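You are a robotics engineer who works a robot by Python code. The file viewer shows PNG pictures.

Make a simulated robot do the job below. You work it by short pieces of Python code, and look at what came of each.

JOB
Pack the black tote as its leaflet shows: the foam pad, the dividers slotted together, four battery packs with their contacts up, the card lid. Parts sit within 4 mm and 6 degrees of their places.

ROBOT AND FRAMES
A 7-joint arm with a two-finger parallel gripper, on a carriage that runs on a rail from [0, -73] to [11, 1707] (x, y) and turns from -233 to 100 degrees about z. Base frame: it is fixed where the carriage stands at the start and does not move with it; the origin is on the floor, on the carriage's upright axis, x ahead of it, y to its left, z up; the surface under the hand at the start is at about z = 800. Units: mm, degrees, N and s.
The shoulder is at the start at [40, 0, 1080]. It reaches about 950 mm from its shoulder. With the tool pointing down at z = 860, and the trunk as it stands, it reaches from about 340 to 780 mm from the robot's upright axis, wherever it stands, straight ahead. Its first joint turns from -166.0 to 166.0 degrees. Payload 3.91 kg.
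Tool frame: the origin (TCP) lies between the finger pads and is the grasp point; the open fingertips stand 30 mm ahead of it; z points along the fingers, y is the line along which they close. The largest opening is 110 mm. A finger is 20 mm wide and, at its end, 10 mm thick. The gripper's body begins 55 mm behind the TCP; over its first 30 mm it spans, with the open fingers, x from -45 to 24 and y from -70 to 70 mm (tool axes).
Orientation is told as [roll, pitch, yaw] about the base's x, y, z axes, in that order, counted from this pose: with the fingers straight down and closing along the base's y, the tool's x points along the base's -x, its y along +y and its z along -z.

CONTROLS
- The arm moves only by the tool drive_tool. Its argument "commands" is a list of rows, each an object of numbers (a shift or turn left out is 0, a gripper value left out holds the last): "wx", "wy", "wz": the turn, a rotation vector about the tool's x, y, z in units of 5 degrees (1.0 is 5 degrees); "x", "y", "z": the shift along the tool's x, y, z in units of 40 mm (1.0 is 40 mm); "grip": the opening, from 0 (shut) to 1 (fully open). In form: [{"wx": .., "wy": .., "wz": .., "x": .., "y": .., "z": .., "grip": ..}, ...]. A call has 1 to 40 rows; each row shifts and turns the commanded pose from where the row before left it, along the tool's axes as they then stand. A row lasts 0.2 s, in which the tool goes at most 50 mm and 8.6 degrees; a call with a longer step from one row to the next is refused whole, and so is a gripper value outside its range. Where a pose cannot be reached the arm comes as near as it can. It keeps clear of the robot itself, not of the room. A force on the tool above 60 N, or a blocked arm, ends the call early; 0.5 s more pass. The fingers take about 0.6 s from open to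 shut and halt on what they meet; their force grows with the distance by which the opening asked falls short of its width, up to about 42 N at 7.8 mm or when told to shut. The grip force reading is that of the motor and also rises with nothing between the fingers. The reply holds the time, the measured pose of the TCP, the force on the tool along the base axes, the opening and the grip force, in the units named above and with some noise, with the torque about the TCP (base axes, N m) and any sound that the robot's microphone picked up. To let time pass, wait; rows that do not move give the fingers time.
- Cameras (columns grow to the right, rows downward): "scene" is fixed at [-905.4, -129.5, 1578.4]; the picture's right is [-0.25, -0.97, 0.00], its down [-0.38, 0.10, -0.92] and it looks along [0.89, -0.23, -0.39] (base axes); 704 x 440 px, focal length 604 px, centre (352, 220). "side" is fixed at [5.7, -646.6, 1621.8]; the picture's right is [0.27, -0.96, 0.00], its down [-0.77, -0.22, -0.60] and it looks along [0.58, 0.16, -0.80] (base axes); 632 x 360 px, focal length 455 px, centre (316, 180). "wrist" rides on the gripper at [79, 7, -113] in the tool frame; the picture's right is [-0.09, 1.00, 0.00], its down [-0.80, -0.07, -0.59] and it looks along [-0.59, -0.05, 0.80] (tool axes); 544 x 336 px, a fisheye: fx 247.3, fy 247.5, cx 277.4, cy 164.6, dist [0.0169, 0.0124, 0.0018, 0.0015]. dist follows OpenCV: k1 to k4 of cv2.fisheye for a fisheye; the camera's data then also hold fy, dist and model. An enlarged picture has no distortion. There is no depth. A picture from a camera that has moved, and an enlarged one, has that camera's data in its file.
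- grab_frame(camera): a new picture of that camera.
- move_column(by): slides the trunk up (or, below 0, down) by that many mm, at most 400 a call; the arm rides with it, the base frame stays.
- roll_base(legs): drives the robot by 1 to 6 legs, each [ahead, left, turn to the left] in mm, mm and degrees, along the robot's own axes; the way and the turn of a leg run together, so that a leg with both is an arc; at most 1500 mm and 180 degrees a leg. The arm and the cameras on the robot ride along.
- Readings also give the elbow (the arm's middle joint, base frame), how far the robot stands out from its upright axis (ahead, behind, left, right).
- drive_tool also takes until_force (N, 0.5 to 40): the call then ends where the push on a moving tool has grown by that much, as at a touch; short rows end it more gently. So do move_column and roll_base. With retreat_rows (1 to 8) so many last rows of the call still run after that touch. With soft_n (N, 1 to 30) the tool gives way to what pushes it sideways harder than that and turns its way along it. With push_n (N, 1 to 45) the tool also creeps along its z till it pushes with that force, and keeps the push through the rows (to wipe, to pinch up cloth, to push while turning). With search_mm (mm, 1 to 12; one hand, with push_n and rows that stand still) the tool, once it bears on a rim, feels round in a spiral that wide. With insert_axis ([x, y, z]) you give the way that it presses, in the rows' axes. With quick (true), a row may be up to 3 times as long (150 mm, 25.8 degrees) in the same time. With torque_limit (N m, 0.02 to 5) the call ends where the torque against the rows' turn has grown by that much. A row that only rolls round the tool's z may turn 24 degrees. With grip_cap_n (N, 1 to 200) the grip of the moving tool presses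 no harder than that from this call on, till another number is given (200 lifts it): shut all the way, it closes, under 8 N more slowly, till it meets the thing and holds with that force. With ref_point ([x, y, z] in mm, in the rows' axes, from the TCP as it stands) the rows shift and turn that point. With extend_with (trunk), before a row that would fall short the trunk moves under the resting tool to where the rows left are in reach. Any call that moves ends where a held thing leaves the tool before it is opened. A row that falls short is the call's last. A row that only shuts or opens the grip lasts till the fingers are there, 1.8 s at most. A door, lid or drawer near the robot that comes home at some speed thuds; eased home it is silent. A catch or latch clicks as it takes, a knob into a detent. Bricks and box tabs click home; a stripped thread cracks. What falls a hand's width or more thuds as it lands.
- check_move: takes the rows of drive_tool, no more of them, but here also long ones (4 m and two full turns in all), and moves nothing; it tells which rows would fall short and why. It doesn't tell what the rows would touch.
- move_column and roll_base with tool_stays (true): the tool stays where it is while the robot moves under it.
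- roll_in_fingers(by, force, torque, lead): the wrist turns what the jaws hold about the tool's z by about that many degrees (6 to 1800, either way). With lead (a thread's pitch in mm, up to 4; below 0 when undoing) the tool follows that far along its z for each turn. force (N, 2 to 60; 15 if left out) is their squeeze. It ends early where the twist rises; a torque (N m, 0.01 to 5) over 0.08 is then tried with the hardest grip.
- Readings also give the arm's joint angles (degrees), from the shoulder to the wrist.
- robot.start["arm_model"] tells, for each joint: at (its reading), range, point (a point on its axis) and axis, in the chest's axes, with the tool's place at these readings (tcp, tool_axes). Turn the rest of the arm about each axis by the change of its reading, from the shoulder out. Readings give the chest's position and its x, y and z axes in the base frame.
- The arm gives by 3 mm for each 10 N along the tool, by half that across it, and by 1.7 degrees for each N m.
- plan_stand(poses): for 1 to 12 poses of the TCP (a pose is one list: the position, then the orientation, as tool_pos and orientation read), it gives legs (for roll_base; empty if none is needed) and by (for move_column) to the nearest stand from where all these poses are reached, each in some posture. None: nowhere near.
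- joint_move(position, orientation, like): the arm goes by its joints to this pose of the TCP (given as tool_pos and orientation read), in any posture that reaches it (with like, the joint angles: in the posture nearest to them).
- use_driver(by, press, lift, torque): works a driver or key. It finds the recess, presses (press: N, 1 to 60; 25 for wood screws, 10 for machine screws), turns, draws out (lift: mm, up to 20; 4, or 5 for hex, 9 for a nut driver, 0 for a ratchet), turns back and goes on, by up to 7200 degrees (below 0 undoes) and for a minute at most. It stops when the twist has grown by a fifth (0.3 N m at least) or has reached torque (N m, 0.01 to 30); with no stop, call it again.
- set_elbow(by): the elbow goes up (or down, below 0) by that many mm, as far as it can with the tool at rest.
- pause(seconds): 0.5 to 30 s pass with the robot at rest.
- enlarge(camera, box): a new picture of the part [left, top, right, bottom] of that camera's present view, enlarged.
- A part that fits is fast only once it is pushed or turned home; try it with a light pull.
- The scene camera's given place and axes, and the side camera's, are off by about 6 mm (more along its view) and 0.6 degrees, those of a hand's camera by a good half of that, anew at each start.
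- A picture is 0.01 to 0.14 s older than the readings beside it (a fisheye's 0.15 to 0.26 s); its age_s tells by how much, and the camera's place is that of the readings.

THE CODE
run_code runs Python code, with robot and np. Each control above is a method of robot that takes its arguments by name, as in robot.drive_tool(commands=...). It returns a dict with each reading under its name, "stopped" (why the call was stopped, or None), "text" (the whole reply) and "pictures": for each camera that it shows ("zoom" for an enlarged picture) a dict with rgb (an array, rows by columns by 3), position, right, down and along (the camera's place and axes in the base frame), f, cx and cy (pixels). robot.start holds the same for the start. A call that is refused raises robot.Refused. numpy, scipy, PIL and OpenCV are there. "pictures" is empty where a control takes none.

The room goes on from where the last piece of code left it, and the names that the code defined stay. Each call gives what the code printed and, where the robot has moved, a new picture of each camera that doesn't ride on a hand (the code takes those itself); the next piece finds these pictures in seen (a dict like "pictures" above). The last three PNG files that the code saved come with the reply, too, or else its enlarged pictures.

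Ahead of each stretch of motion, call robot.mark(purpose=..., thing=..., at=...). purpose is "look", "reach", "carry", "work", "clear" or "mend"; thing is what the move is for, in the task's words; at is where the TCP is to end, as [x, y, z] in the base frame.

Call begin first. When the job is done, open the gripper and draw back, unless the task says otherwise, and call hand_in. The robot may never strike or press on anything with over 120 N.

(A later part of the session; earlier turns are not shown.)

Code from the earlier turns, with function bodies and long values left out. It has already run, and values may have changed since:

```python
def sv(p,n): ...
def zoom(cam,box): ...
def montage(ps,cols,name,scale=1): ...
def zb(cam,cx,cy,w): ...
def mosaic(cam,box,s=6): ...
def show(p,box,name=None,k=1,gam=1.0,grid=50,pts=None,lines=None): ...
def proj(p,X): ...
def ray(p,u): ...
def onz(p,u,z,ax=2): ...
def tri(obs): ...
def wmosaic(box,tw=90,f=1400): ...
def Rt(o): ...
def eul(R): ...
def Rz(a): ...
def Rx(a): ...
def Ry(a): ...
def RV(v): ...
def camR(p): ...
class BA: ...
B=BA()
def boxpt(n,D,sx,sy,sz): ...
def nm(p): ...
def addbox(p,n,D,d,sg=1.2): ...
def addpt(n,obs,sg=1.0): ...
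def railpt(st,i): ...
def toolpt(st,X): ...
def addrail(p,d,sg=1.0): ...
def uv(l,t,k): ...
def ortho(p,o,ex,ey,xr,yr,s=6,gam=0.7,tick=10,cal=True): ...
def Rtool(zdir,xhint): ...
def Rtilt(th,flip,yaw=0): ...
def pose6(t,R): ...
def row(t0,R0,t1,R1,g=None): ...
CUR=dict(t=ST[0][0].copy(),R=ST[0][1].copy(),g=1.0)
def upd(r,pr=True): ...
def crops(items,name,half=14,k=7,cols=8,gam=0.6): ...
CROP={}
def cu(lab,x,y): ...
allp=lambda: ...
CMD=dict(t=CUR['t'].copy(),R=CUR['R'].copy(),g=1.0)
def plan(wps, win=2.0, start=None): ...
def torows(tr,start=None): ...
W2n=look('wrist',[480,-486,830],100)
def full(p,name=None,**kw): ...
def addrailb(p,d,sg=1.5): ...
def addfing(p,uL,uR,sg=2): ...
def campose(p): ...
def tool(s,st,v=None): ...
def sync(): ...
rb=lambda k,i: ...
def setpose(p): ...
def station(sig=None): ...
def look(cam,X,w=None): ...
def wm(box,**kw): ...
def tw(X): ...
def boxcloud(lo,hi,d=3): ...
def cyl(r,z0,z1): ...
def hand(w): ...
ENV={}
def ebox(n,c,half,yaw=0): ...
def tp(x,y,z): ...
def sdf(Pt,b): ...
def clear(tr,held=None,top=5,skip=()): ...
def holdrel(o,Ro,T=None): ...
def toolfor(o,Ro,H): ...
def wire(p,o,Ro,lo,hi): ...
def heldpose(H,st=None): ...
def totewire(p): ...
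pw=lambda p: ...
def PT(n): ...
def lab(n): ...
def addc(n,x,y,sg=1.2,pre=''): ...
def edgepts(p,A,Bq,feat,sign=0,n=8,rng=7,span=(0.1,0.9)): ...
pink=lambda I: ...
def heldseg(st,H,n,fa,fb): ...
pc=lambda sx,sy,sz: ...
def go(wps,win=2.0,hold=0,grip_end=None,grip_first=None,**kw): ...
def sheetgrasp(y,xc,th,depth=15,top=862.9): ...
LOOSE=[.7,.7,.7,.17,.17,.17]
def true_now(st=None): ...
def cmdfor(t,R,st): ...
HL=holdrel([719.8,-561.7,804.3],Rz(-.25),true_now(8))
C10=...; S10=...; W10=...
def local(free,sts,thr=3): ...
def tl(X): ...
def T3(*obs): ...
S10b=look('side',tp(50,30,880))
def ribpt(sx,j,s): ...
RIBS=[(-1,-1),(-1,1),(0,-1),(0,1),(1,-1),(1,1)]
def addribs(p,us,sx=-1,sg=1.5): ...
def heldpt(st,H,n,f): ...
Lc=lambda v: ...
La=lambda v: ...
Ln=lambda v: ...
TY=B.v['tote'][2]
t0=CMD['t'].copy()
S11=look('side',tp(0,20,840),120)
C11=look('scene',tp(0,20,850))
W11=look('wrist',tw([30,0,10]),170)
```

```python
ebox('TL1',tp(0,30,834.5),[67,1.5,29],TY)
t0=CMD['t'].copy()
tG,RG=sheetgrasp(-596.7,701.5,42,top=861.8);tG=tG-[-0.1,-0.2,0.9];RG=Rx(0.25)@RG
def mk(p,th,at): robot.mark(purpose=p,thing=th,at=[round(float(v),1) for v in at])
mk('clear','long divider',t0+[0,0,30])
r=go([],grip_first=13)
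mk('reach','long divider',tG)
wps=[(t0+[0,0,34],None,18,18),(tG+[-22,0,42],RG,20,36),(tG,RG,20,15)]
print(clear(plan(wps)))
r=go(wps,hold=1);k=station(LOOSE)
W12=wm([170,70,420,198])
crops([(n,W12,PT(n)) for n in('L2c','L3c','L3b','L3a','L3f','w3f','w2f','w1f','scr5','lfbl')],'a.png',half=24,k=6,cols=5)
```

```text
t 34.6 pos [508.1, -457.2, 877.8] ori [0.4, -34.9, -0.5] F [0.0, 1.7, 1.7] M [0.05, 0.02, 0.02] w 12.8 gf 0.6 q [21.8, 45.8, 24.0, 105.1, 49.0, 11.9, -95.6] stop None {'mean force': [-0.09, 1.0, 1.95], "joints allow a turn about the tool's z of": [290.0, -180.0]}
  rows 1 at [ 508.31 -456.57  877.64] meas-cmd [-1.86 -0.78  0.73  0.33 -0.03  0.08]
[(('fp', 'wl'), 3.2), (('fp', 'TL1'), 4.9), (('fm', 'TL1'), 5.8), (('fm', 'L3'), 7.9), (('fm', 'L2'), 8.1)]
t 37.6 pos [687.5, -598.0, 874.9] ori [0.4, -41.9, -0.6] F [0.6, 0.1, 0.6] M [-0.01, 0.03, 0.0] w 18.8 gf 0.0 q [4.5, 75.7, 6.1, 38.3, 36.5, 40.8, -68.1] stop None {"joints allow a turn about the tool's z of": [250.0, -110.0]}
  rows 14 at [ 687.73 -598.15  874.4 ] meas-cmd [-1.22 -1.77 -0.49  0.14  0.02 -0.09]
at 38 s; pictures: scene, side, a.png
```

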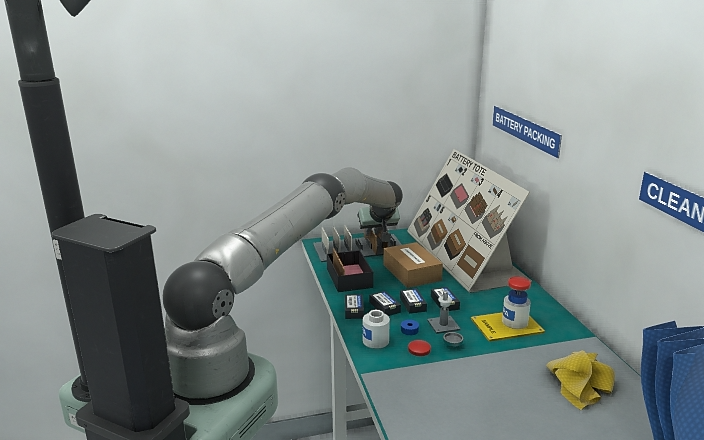

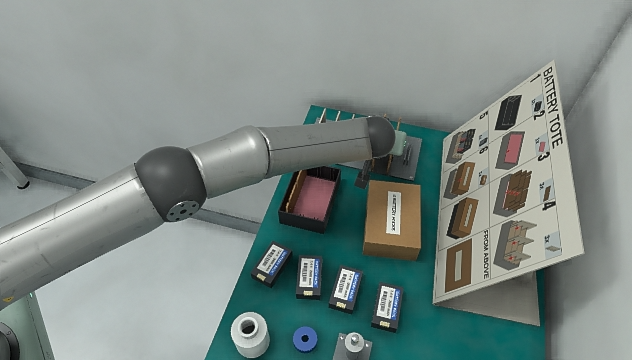

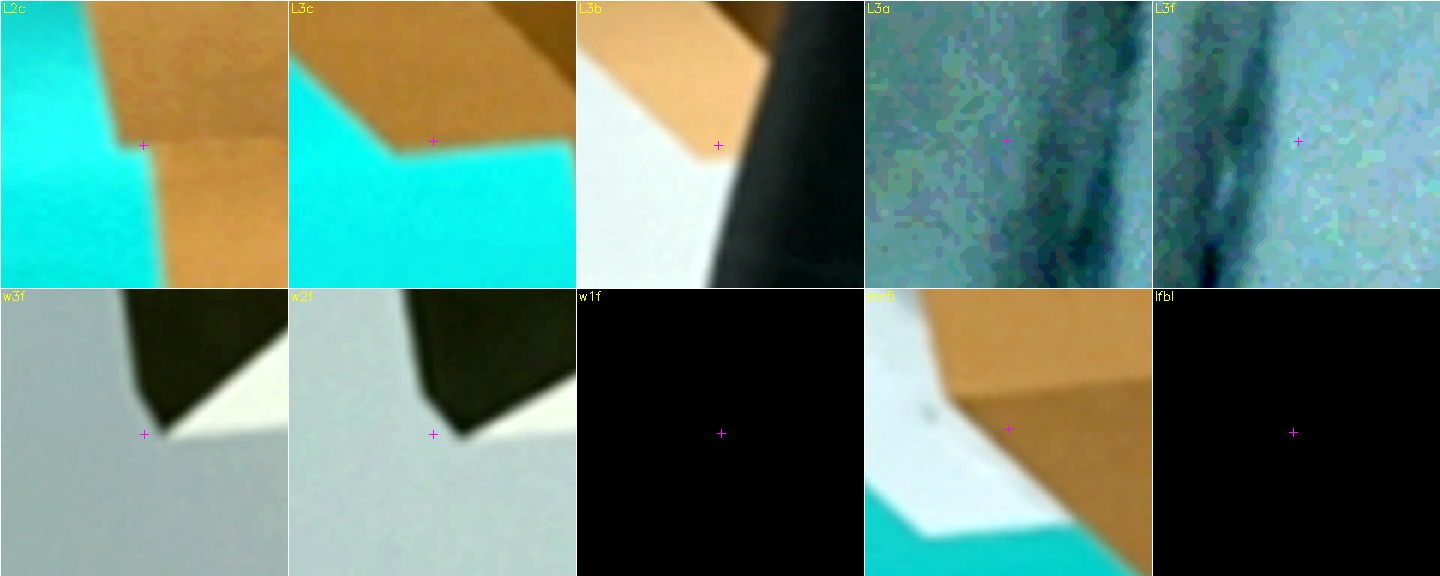

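```python
full(W12,'a.png')
def tcrops(name):
    s=look('side',tp(0,0,830),125);c=look('scene',tp(0,0,830))
    crops([('S'+n,s,PT(('tote',n))) for n in('fl','fr','nl','nr','nlb','nrb')]+[('C'+n,c,PT(('tote',n))) for n in('fl','fr','nl','nr','nlb','nrb')],name,half=14,k=8,cols=6);return s,c
S12,C12=tcrops('b.png')
montage([full(p,k=2) for p in(S12,C12)],1,'c.png')
```

```text
at 38 s; pictures: a.png, b.png, c.png
```

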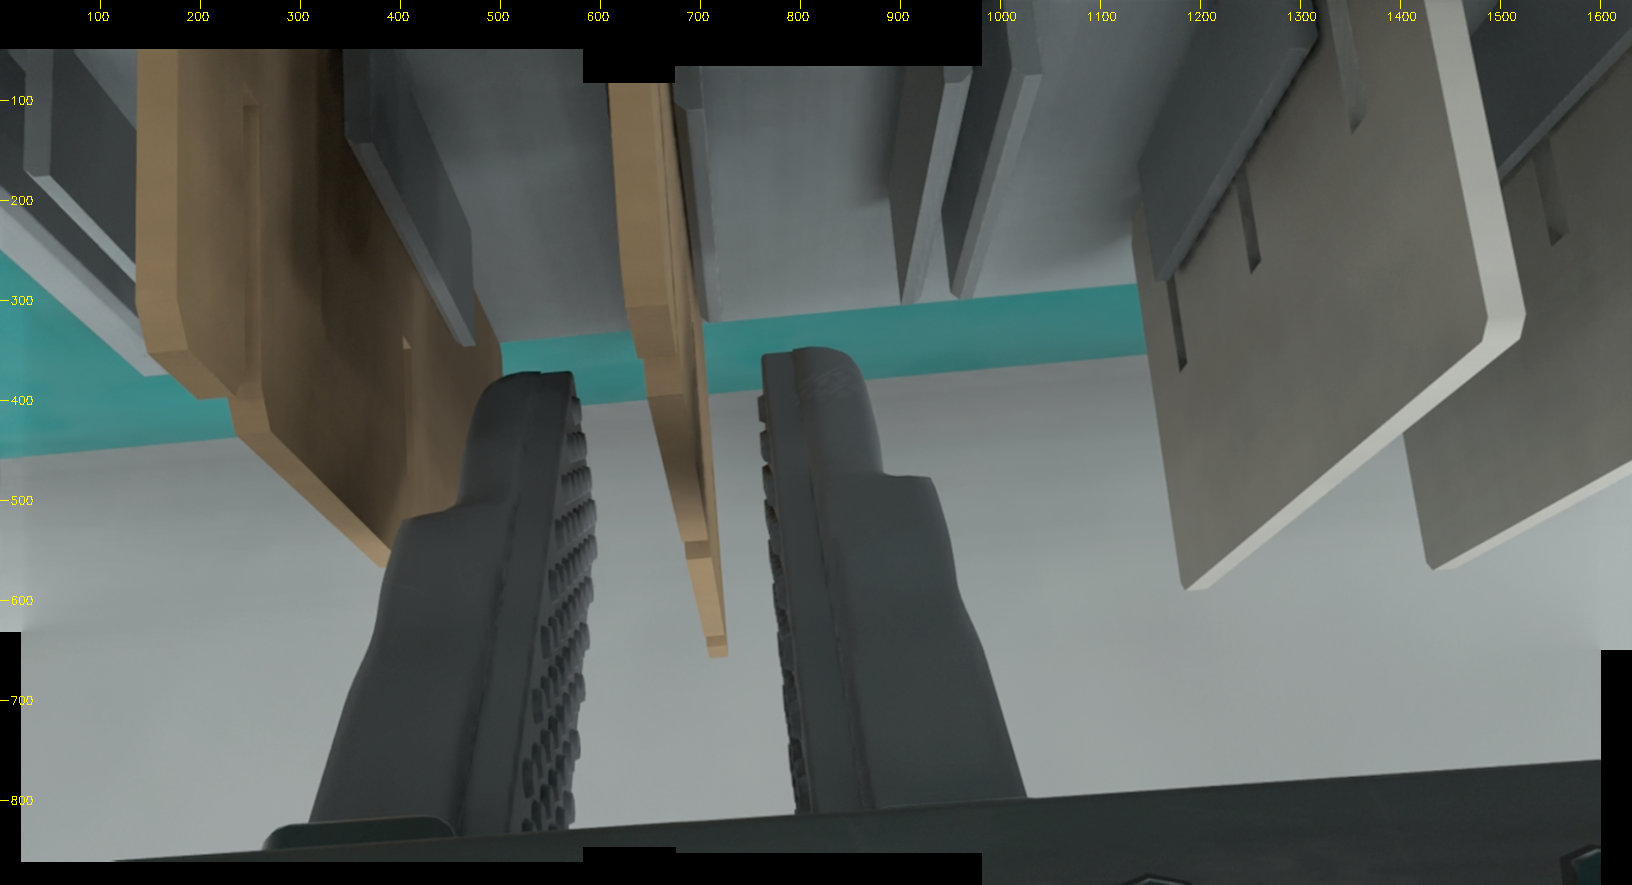

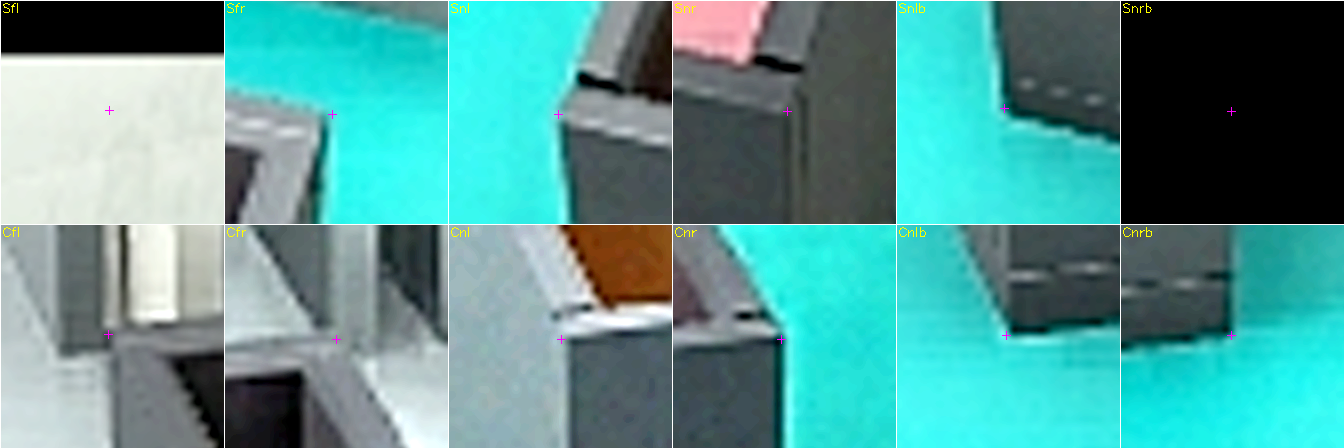

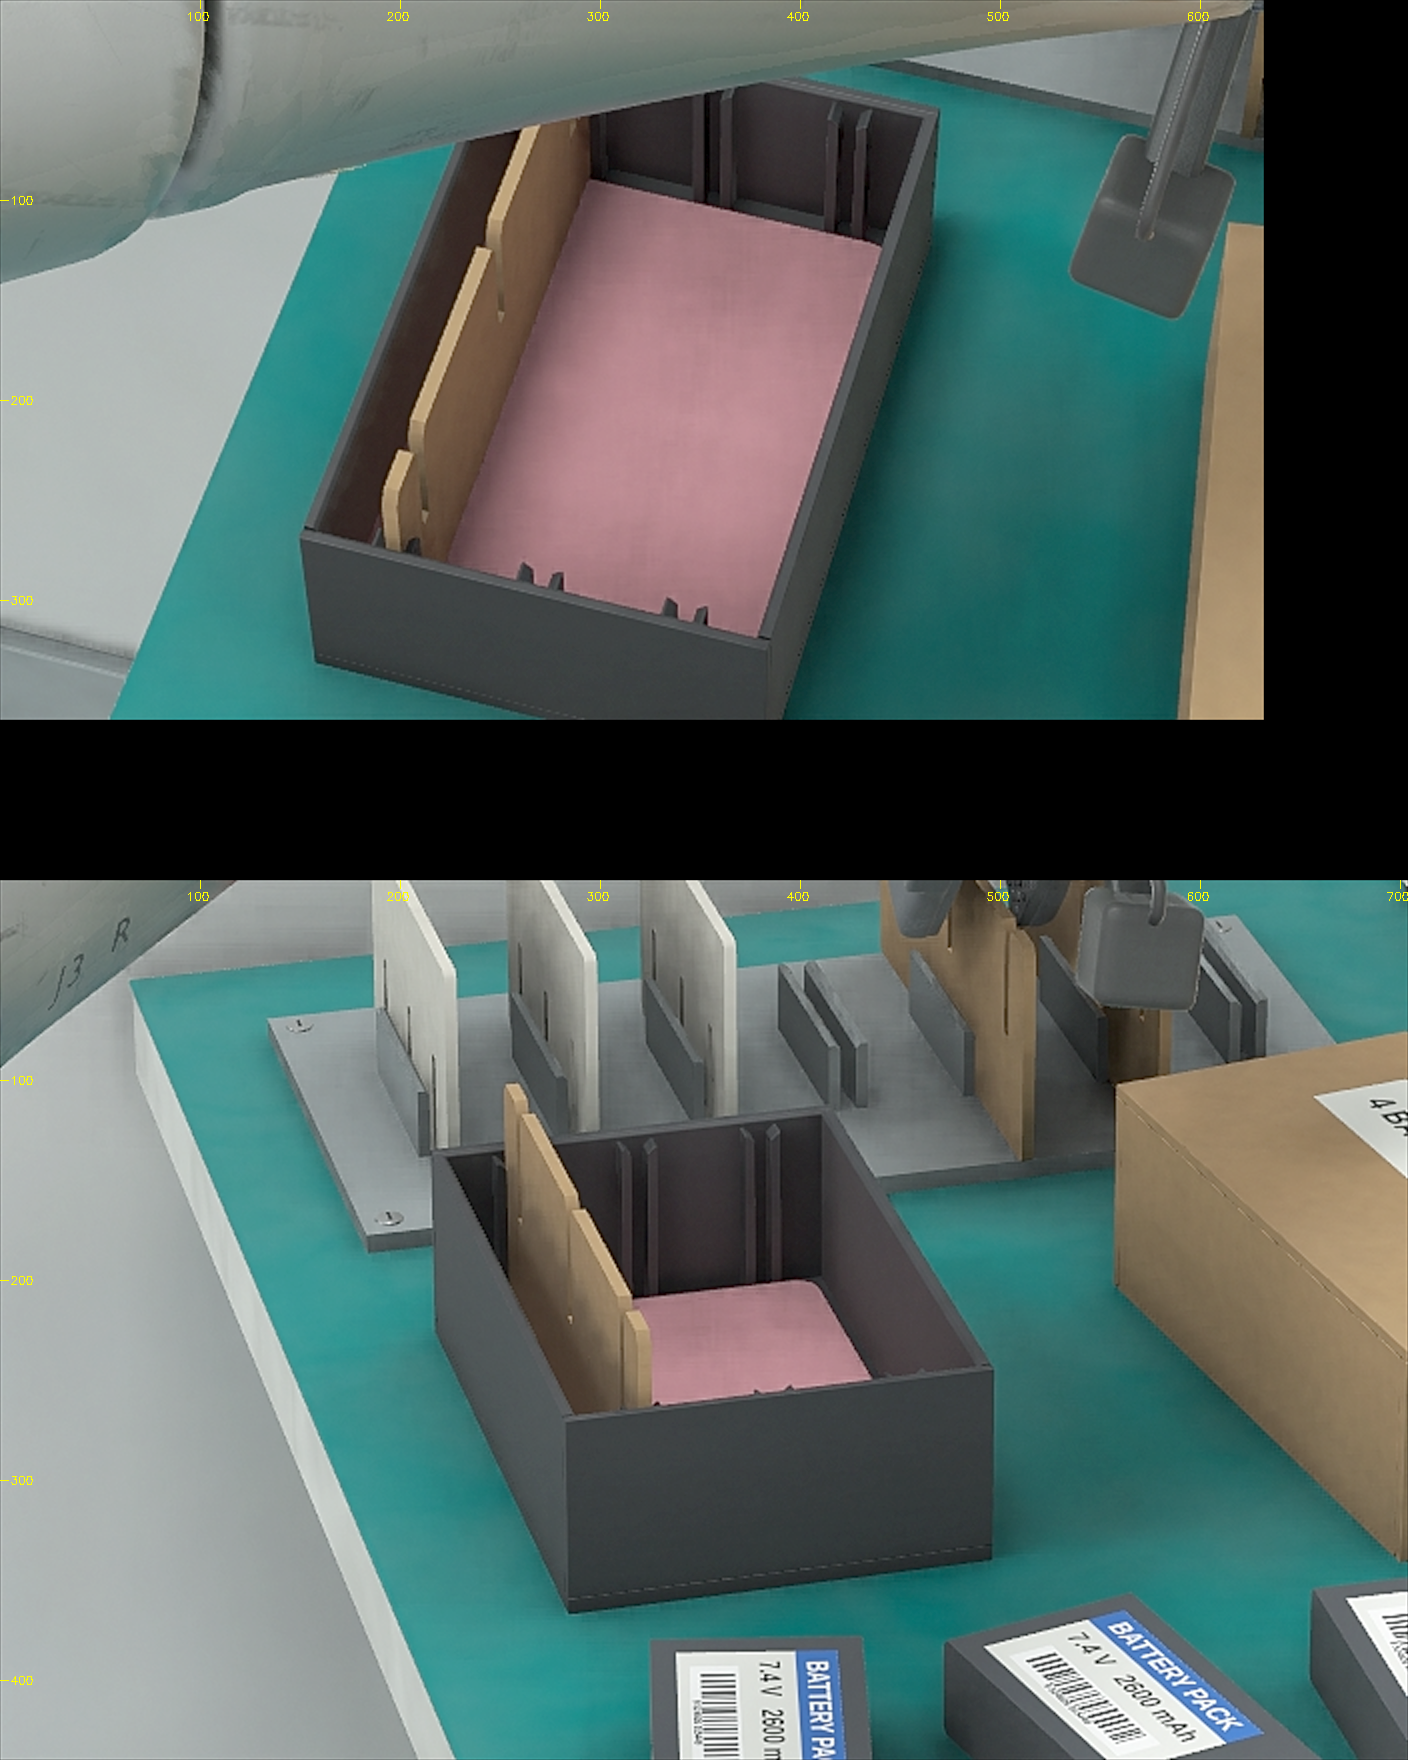

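```python
for n,u in {'L2c':(657,357),'L2b':(694,541),'L2a':(714,636),'L2f':(718.5,657),'L3c':(216,398),'w3f':(1196,589),'w2f':(1443,569)}.items(): addpt(n,[(W12,u)],1.2)
B.pr['st12']=(np.zeros(6),np.array([1.2,1.2,1.2,.2,.2,.2]))
local(['st12'],[12])
print('TL1 c',T3((S12,(202.7,225.7)),(C12,(316.5,215.5))),'b',T3((S12,(242.5,124)),(C12,(290,165))))
print(tw([0,0,30])+B.v['st12'][:3]);B.rep('L2a','L2b','L2c')
```

```text
cost 3.66909991541349 n 20
st12 [ 1.01 -1.34 -0.45  0.06 -0.04 -0.09] +- [0.27 0.07 0.12 0.09 0.08 0.07]
TL1 c [-56.78  29.74 863.87   0.1 ] b [ -4.39  29.66 863.73   0.14]
[ 710.05 -597.71  852.14]
L2a [ 768.46 -596.81  861.92] +- None
L2b [ 716.18 -596.69  861.82] +- None
L2c [ 664.25 -596.22  861.52] +- None
at 38 s; pictures: none, as the robot has not moved
```

```python
r=go([(CMD['t']+[0,1.05,0.8],None,10,3)],win=1,grip_end=0)
k=station(LOOSE);B.v['st%d'%k]=B.v['st12'].copy()
def flat(H):
    o=H[0].copy();o[1]=0;x=H[1][:,0].copy();x[1]=0;x/=np.linalg.norm(x);y=np.array([0,1.,0]);return o,np.c_[x,y,np.cross(x,y)]
HL2=flat(holdrel([720.4,-596.6,803.8],Rz(-.25),true_now(12)));print(HL2[0])
assert r['gripper_width']>0.5
tE,RE=toolfor(tp(0,0,805.7),Rz(TY),HL2);tE=tE-[1.2,-0.5,-0.3]
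mk('carry','long divider',tE)
t0=CMD['t'].copy();ENV.pop('L2')
wps=[(t0+[0,0,26],None,None,14),(t0+[-5,0,76],None,None,28),(tE+[0,0,76],RE,None,35),(tE+[0,0,46.5],RE,None,14)]
lc=boxcloud([-67,-1.5,0],[67,1.5,58])@HL2[1].T+HL2[0];print(clear(plan(wps),(lc,3)))
r=go(wps,hold=1);k=station([1.2,1.2,1.2,.2,.2,.2])
def hover_pics(H,j):
    k=CUR['st'];s=look('side',tp(0,j*30,870),135);c=look('scene',tp(0,j*30,880));w=wm([130+(1-j)*35,0,350+(1-j)*40,198])
    o,Ro=heldpose(H)
    it=[('rib%d'%i,w,ribpt(-1,*RIBS[i])(B.v)) for i in range(6)]+[(lab(n),w,PT(n)) for n in[('tote','fl'),('tote','fr'),'tab',('lid','fl')]]+[('Wc',w,o+Ro@Lc(B.v)),('Wn',w,o+Ro@Ln(B.v))]
    it+=[('Sn',s,o+Ro@Ln(B.v)),('Sc',s,o+Ro@Lc(B.v)),('Sa',s,o+Ro@La(B.v)),('Cn',c,o+Ro@Ln(B.v)),('Cc',c,o+Ro@Lc(B.v)),('Cr3',c,railpt(k,3)(B.v))]
    crops(it,'a.png',half=20,k=6,cols=6);full(w,'b.png',k=.6);return s,c,w
S14,C14,W14=hover_pics(HL2,0);print(k)
```

```text
t 38.6 pos [687.7, -596.3, 875.0] ori [0.4, -41.9, -0.6] F [-0.6, -0.5, 0.6] M [-0.02, -0.01, 0.01] w 1.5 gf 42.0 q [4.5, 75.3, 6.1, 38.9, 36.5, 40.5, -68.1] stop None {"joints allow a turn about the tool's z of": [250.0, -120.0]}
  rows 3 at [ 687.84 -595.59  875.39] meas-cmd [-1.11 -0.27 -0.29  0.15 -0.02 -0.09]
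[25.23  0.   73.43]
[(('held', 'wn'), 4.5), (('held', 'wf'), 4.5), (('held', 'table'), 7.7), (('fm', 'L3'), 17.7), (('held', 'W3'), 19.4)]
t 41.9 pos [507.6, -486.0, 923.8] ori [0.2, -42.2, -0.2] F [0.0, -0.6, 0.0] M [0.01, 0.01, 0.01] w 1.5 gf 42.0 q [29.7, 44.3, 29.4, 103.9, 55.8, 15.5, -105.4] stop None {"joints allow a turn about the tool's z of": [290.0, -180.0]}
  rows 15 at [ 507.36 -486.08  923.26] meas-cmd [-1.29 -1.23 -0.68  0.15  0.02  0.14]
14
at 42 s; pictures: scene, side, a.png, b.png
```

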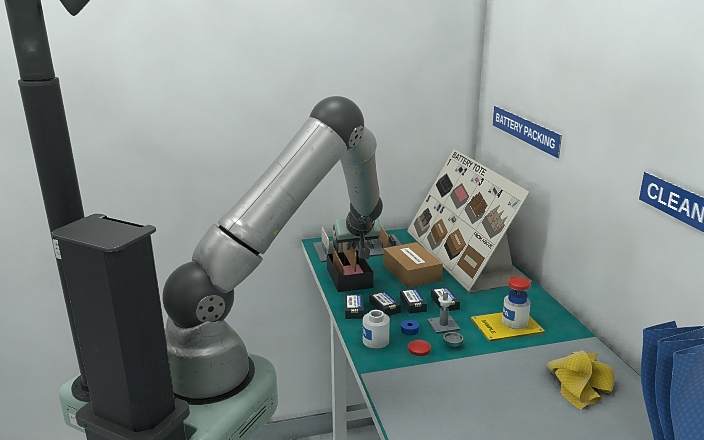

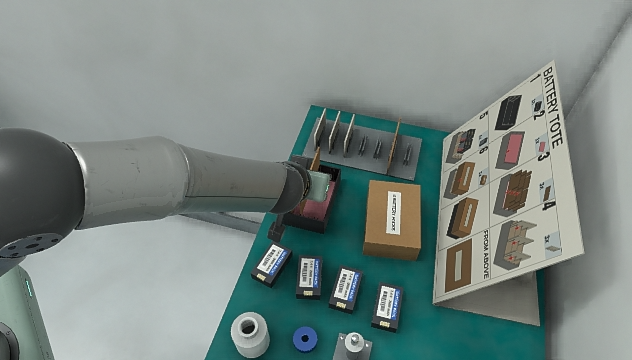

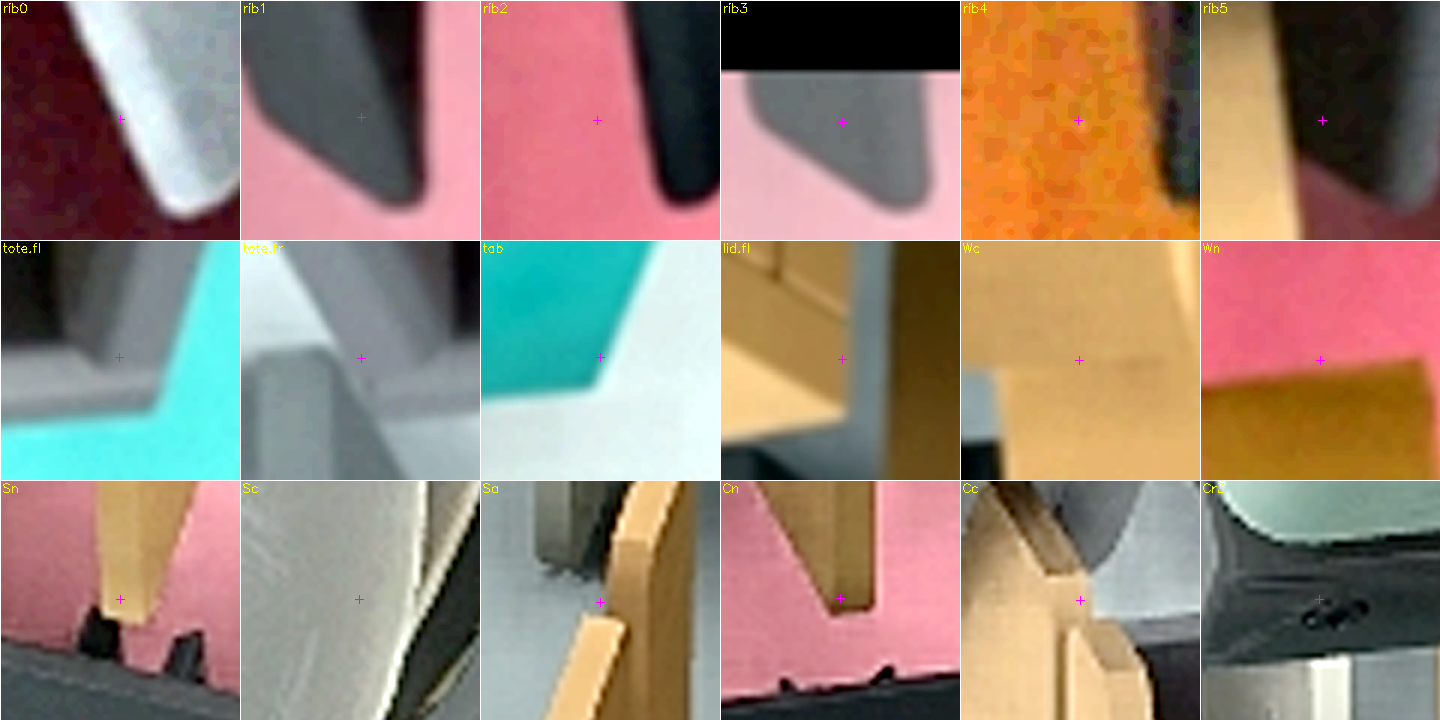

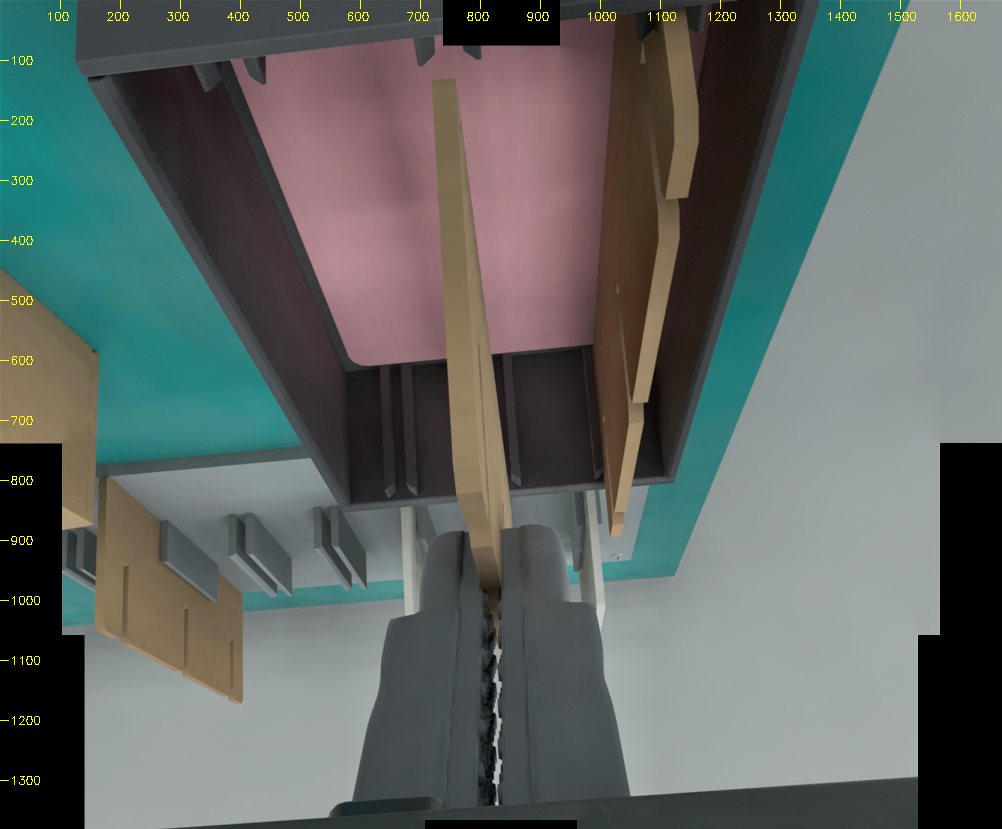

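```python
def hover_fit(H,n,d,pics):
    k=CUR['st'];s,c,w=pics;B.par(n,np.zeros(6),[.4,.3,.3,.3,.15,.3])
    addribs(w,[cu('rib%d'%i,*d['rib%d'%i]) if 'rib%d'%i in d else None for i in range(6)])
    for m in[('tote','fl'),('tote','fr'),'tab',('lid','fl')]:
        if lab(m) in d: addc(m,*d[lab(m)],1.5)
    for key,u in d.items():
        if len(key)==2: B.obs[(nm(CROP[key][0]),'L',key)]=(CROP[key][0],heldpt(k,H,n,{'c':Lc,'n':Ln,'a':La}[key[1]]),np.array(cu(key,*u)),1.2)
    if 'Cr3' in d: addrail(c,{3:cu('Cr3',*d['Cr3'])})
    local(['st%d'%k,n],[k])
    for X in([-67,0,0],[67,0,0],[-67,0,58],[67,0,58]): print(tl(heldpt(k,H,n,lambda v:X)(B.v)))
addbox(W14,'tote','toteD',{'nr':(76/.6,61/.6)},2.5)
hover_fit(HL2,'hl2',{'rib0':(172,220),'rib1':(420,209),'rib2':(668,212),'rib3':(928,213),'rib4':(1168,210),'rib5':(1425,212),'tote.fl':(157,414),'tote.fr':(372,420),'tab':(594,391),'lid.fl':(848,421),'Wn':(1308,372),'Sn':(124,621),'Sa':(606,618),'Cn':(853,613),'Cc':(1090,620),'Cr3':(1335,613)},(S14,C14,W14))
```

```text
cost 11.28557923937753 n 46
  big ('wrist14_28', 'tote', 'nr') [-1.02  4.68]
st14 [ 0.37 -1.04 -2.03  0.09  0.03  0.18] +- [0.13 0.11 0.16 0.08 0.06 0.05]
hl2 [-0.05  0.01  0.15 -0.14  0.04  0.12] +- [0.24 0.2  0.25 0.25 0.14 0.17]
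[-67.96  -0.68 850.67]
[ 66.03   0.06 850.46]
[-67.87  -0.62 908.67]
[ 66.12   0.11 908.46]
at 42 s; pictures: none, as the robot has not moved
```

```python
def adj(o,d,rv=(0,0,0)):
    Q_=RV(rv);o=np.array(o,float);return o+Q_@(CMD['t']-o)+d,Q_@CMD['R']
t1,R1=adj(tp(0,0,850.5),[0.9,0.3,-1.5],(0,0,-0.27))
r=go([(t1,R1,None,2),(t1+[0,0,-40],None,None,5),(t1+[0,0,-44.2],None,None,2.5)],win=1.5,hold=3,until_force=7)
k=station(LOOSE)
montage([full(p) for p in(look('side',tp(0,0,840),120),look('scene',tp(0,0,850)),look('wrist',tw([30,0,10]),170))],2,'a.png')
```

```text
t 45.0 pos [507.7, -486.6, 879.6] ori [0.2, -42.0, -0.8] F [-0.6, -0.5, 0.1] M [-0.05, 0.03, 0.02] w 1.5 gf 42.1 q [33.5, 51.8, 34.9, 103.6, 56.4, 9.0, -111.2] stop None {'mean force': [-0.05, -0.26, -0.14], "joints allow a turn about the tool's z of": [300.0, -180.0]}
  rows 15 at [ 508.14 -485.7   878.74] meas-cmd [-1.41 -1.3   0.51  0.17 -0.06 -0.12]
at 45 s; pictures: scene, side, a.png
```

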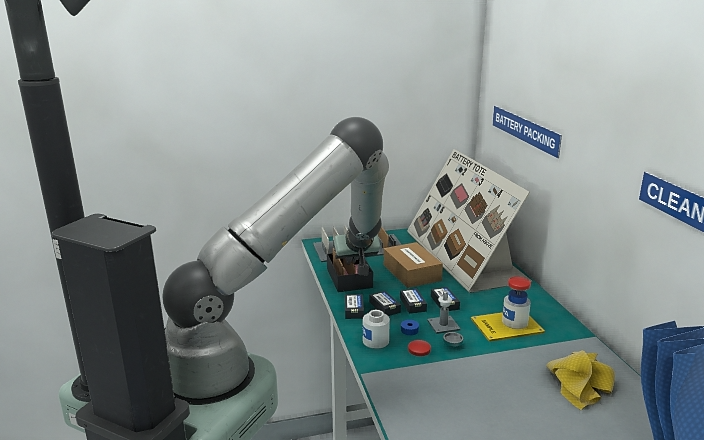

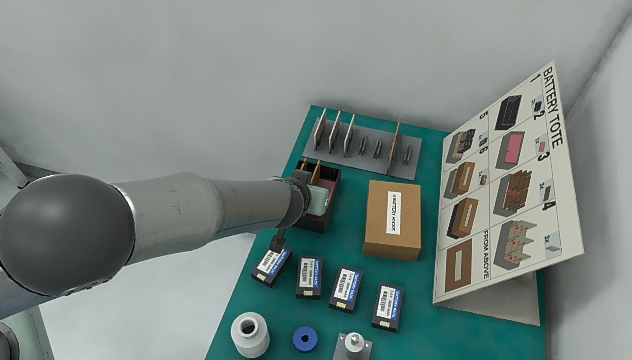

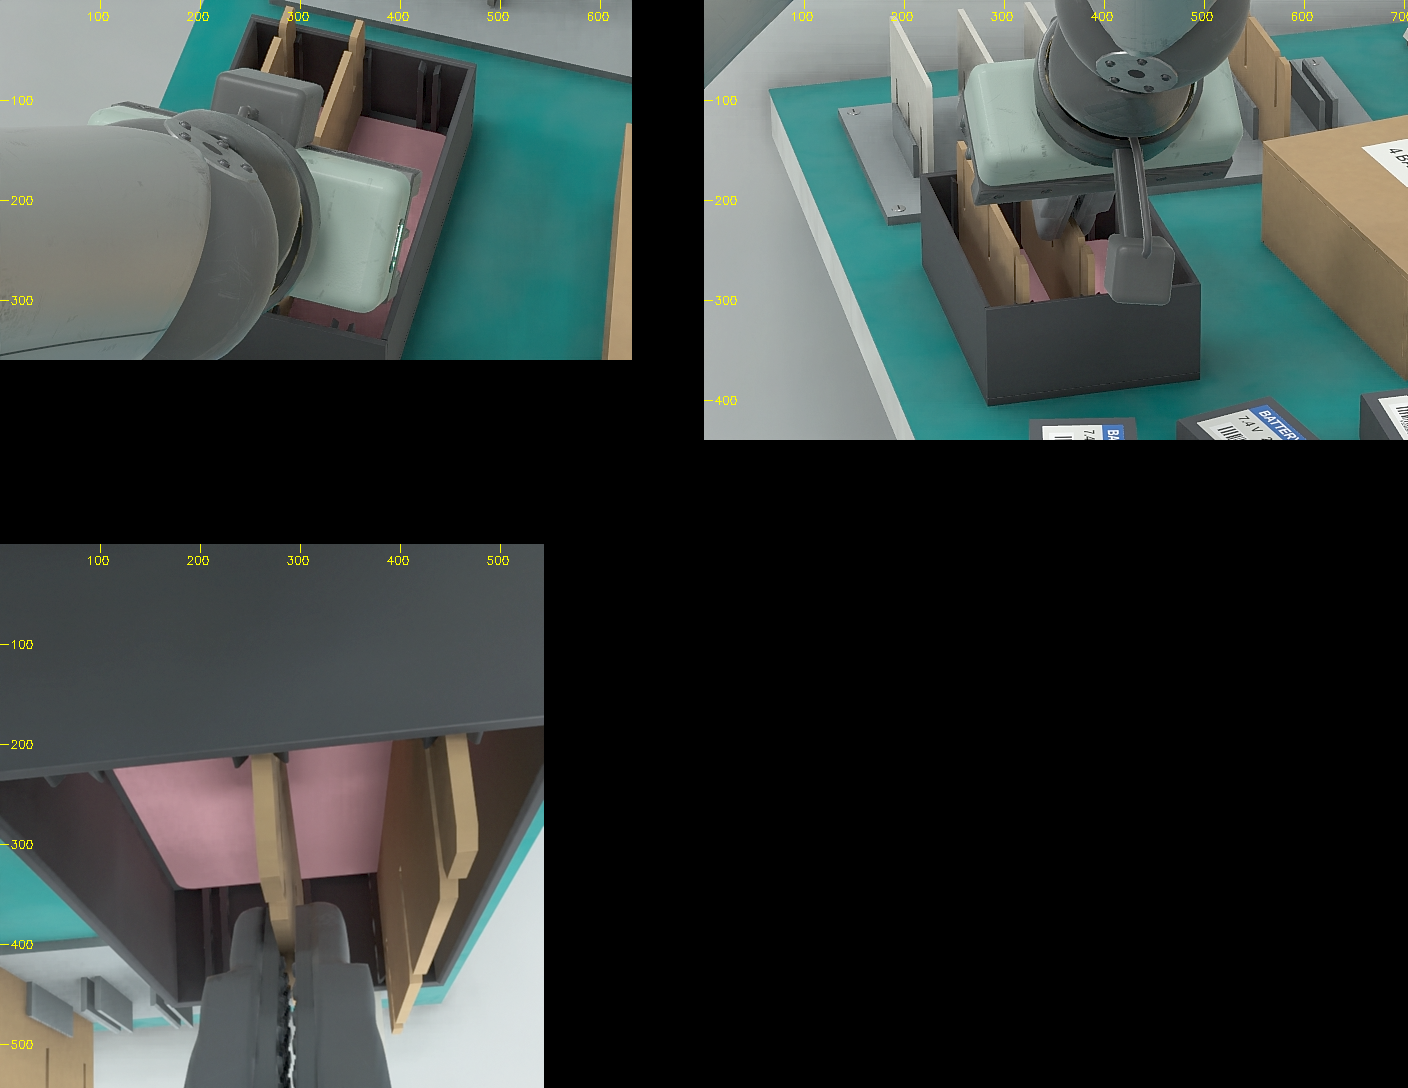

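```python
ebox('TL2',tp(0,0,834.7),[67,1.5,29],TY)
t0=CMD['t'].copy()
tG,RG=sheetgrasp(-631.7,702,50,depth=14,top=861.7);tG=tG-[0.8,-1.2,-0.5]
mk('clear','long divider',t0+[0,0,30])
r=go([],grip_first=13)
mk('reach','long divider',tG)
wps=[(t0+[0,0,34],None,18,18),(tG+[-26,0,40],RG,20,36),(tG,RG,20,15)]
print(clear(plan(wps)),robot.check_move(commands=torows(plan(wps)))['text'])
r=go(wps,hold=1);k=station([1.2,1.2,1.2,.2,.2,.2]);print(k)
W16=wm([170,70,420,198]);full(W16,'a.png')
S16=look('side',tp(0,0,840),125);C16=look('scene',tp(0,0,830));montage([full(p,k=2) for p in(S16,C16)],1,'c.png')
```

```text
t 45.6 pos [507.8, -486.5, 879.6] ori [0.2, -42.0, -0.8] F [0.2, -0.1, 0.5] M [-0.03, -0.03, 0.02] w 12.8 gf 0.0 q [33.5, 51.8, 34.9, 103.5, 56.4, 9.0, -111.2] stop None {'mean force': [0.17, 0.01, -0.02], "joints allow a turn about the tool's z of": [300.0, -180.0]}
  rows 1 at [ 508.19 -485.59  878.74] meas-cmd [-1.36 -1.19  0.51  0.18 -0.06 -0.12]
[(('fm', 'TL2'), 4.4), (('fp', 'TL2'), 6.2), (('fm', 'L3'), 7.2), (('fp', 'TL1'), 7.7), (('fp', 'L3'), 9.8)] every row is in reach
t 48.7 pos [683.3, -632.2, 874.3] ori [0.0, -49.9, -0.5] F [-0.3, -0.4, -0.3] M [0.01, 0.02, -0.04] w 20.2 gf 0.0 q [8.2, 80.3, 9.4, 32.2, 43.6, 40.8, -77.2] stop None {"joints allow a turn about the tool's z of": [250.0, -100.0]}
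  rows 14 at [ 684.11 -631.43  875.07] meas-cmd [-0.53 -1.07 -0.08  0.01  0.23 -0.24]
16
at 49 s; pictures: scene, side, a.png, c.png
```

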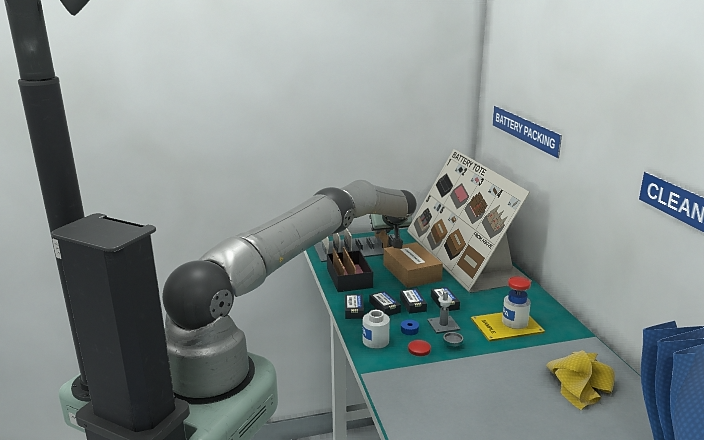

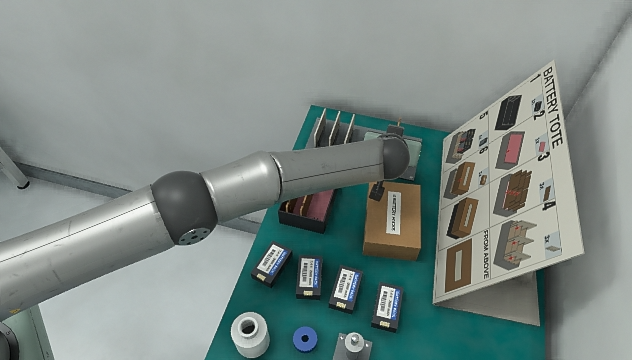

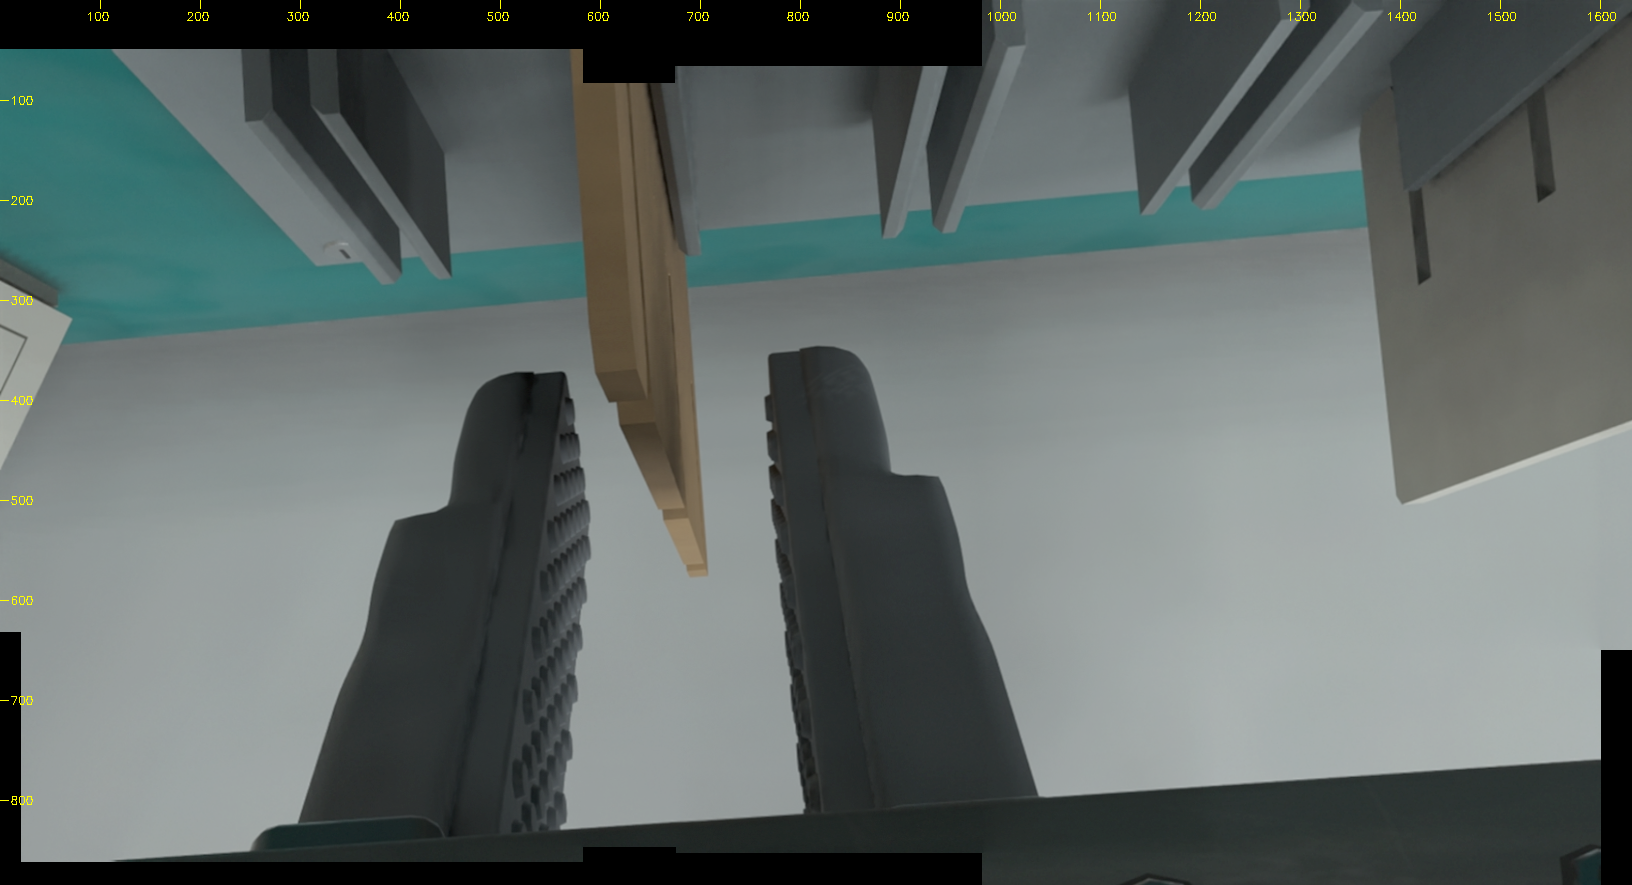

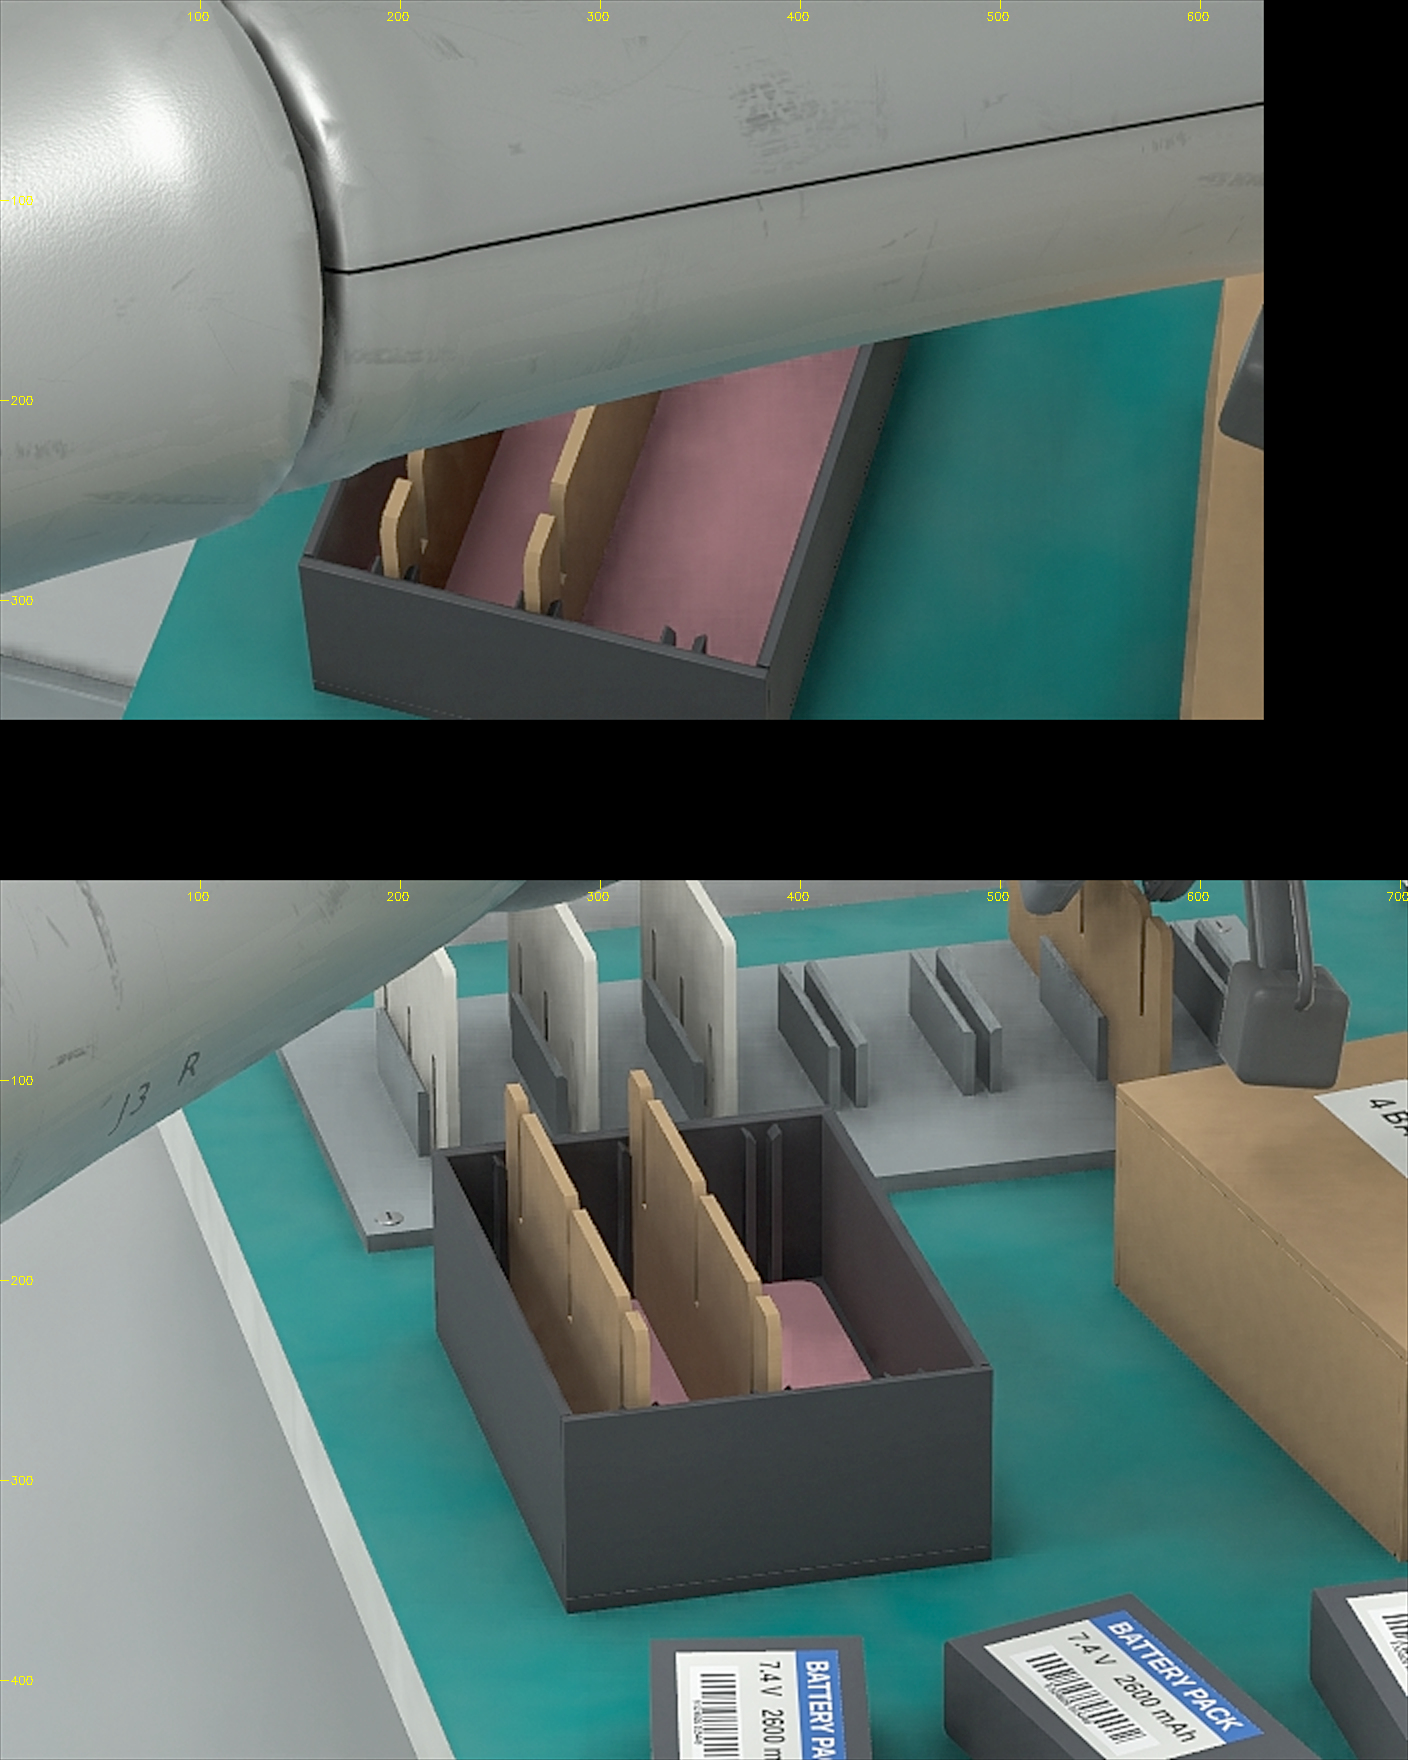

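```python
for n,u in {'L3c':(628,400.5),'L3b':(671,509),'L3a':(693.5,564.5),'L3f':(699,576),'w3f':(1413,503),'scr5':(343,252),'lfbl':(72,318)}.items(): addpt(n,[(W16,u)],1.3)
local(['st16'],[16])
print('TL2 c',T3((S16,(273.5,257.3)),(C16,(381.5,208))))
print(tw([0,0,30])+B.v['st16'][:3]);B.rep('L3a','L3b','L3c')
```

```text
cost 3.477380266573599 n 20
st16 [ 1.56  0.23 -0.19  0.04  0.14 -0.25] +- [0.28 0.08 0.1  0.07 0.06 0.06]
TL2 c [-56.98   0.4  863.85   0.04]
[ 709.19 -630.23  855.67]
L3a [ 768.37 -632.06  861.95] +- None
L3b [ 716.59 -631.68  861.58] +- None
L3c [ 664.35 -631.35  861.42] +- None
at 49 s; pictures: none, as the robot has not moved
```

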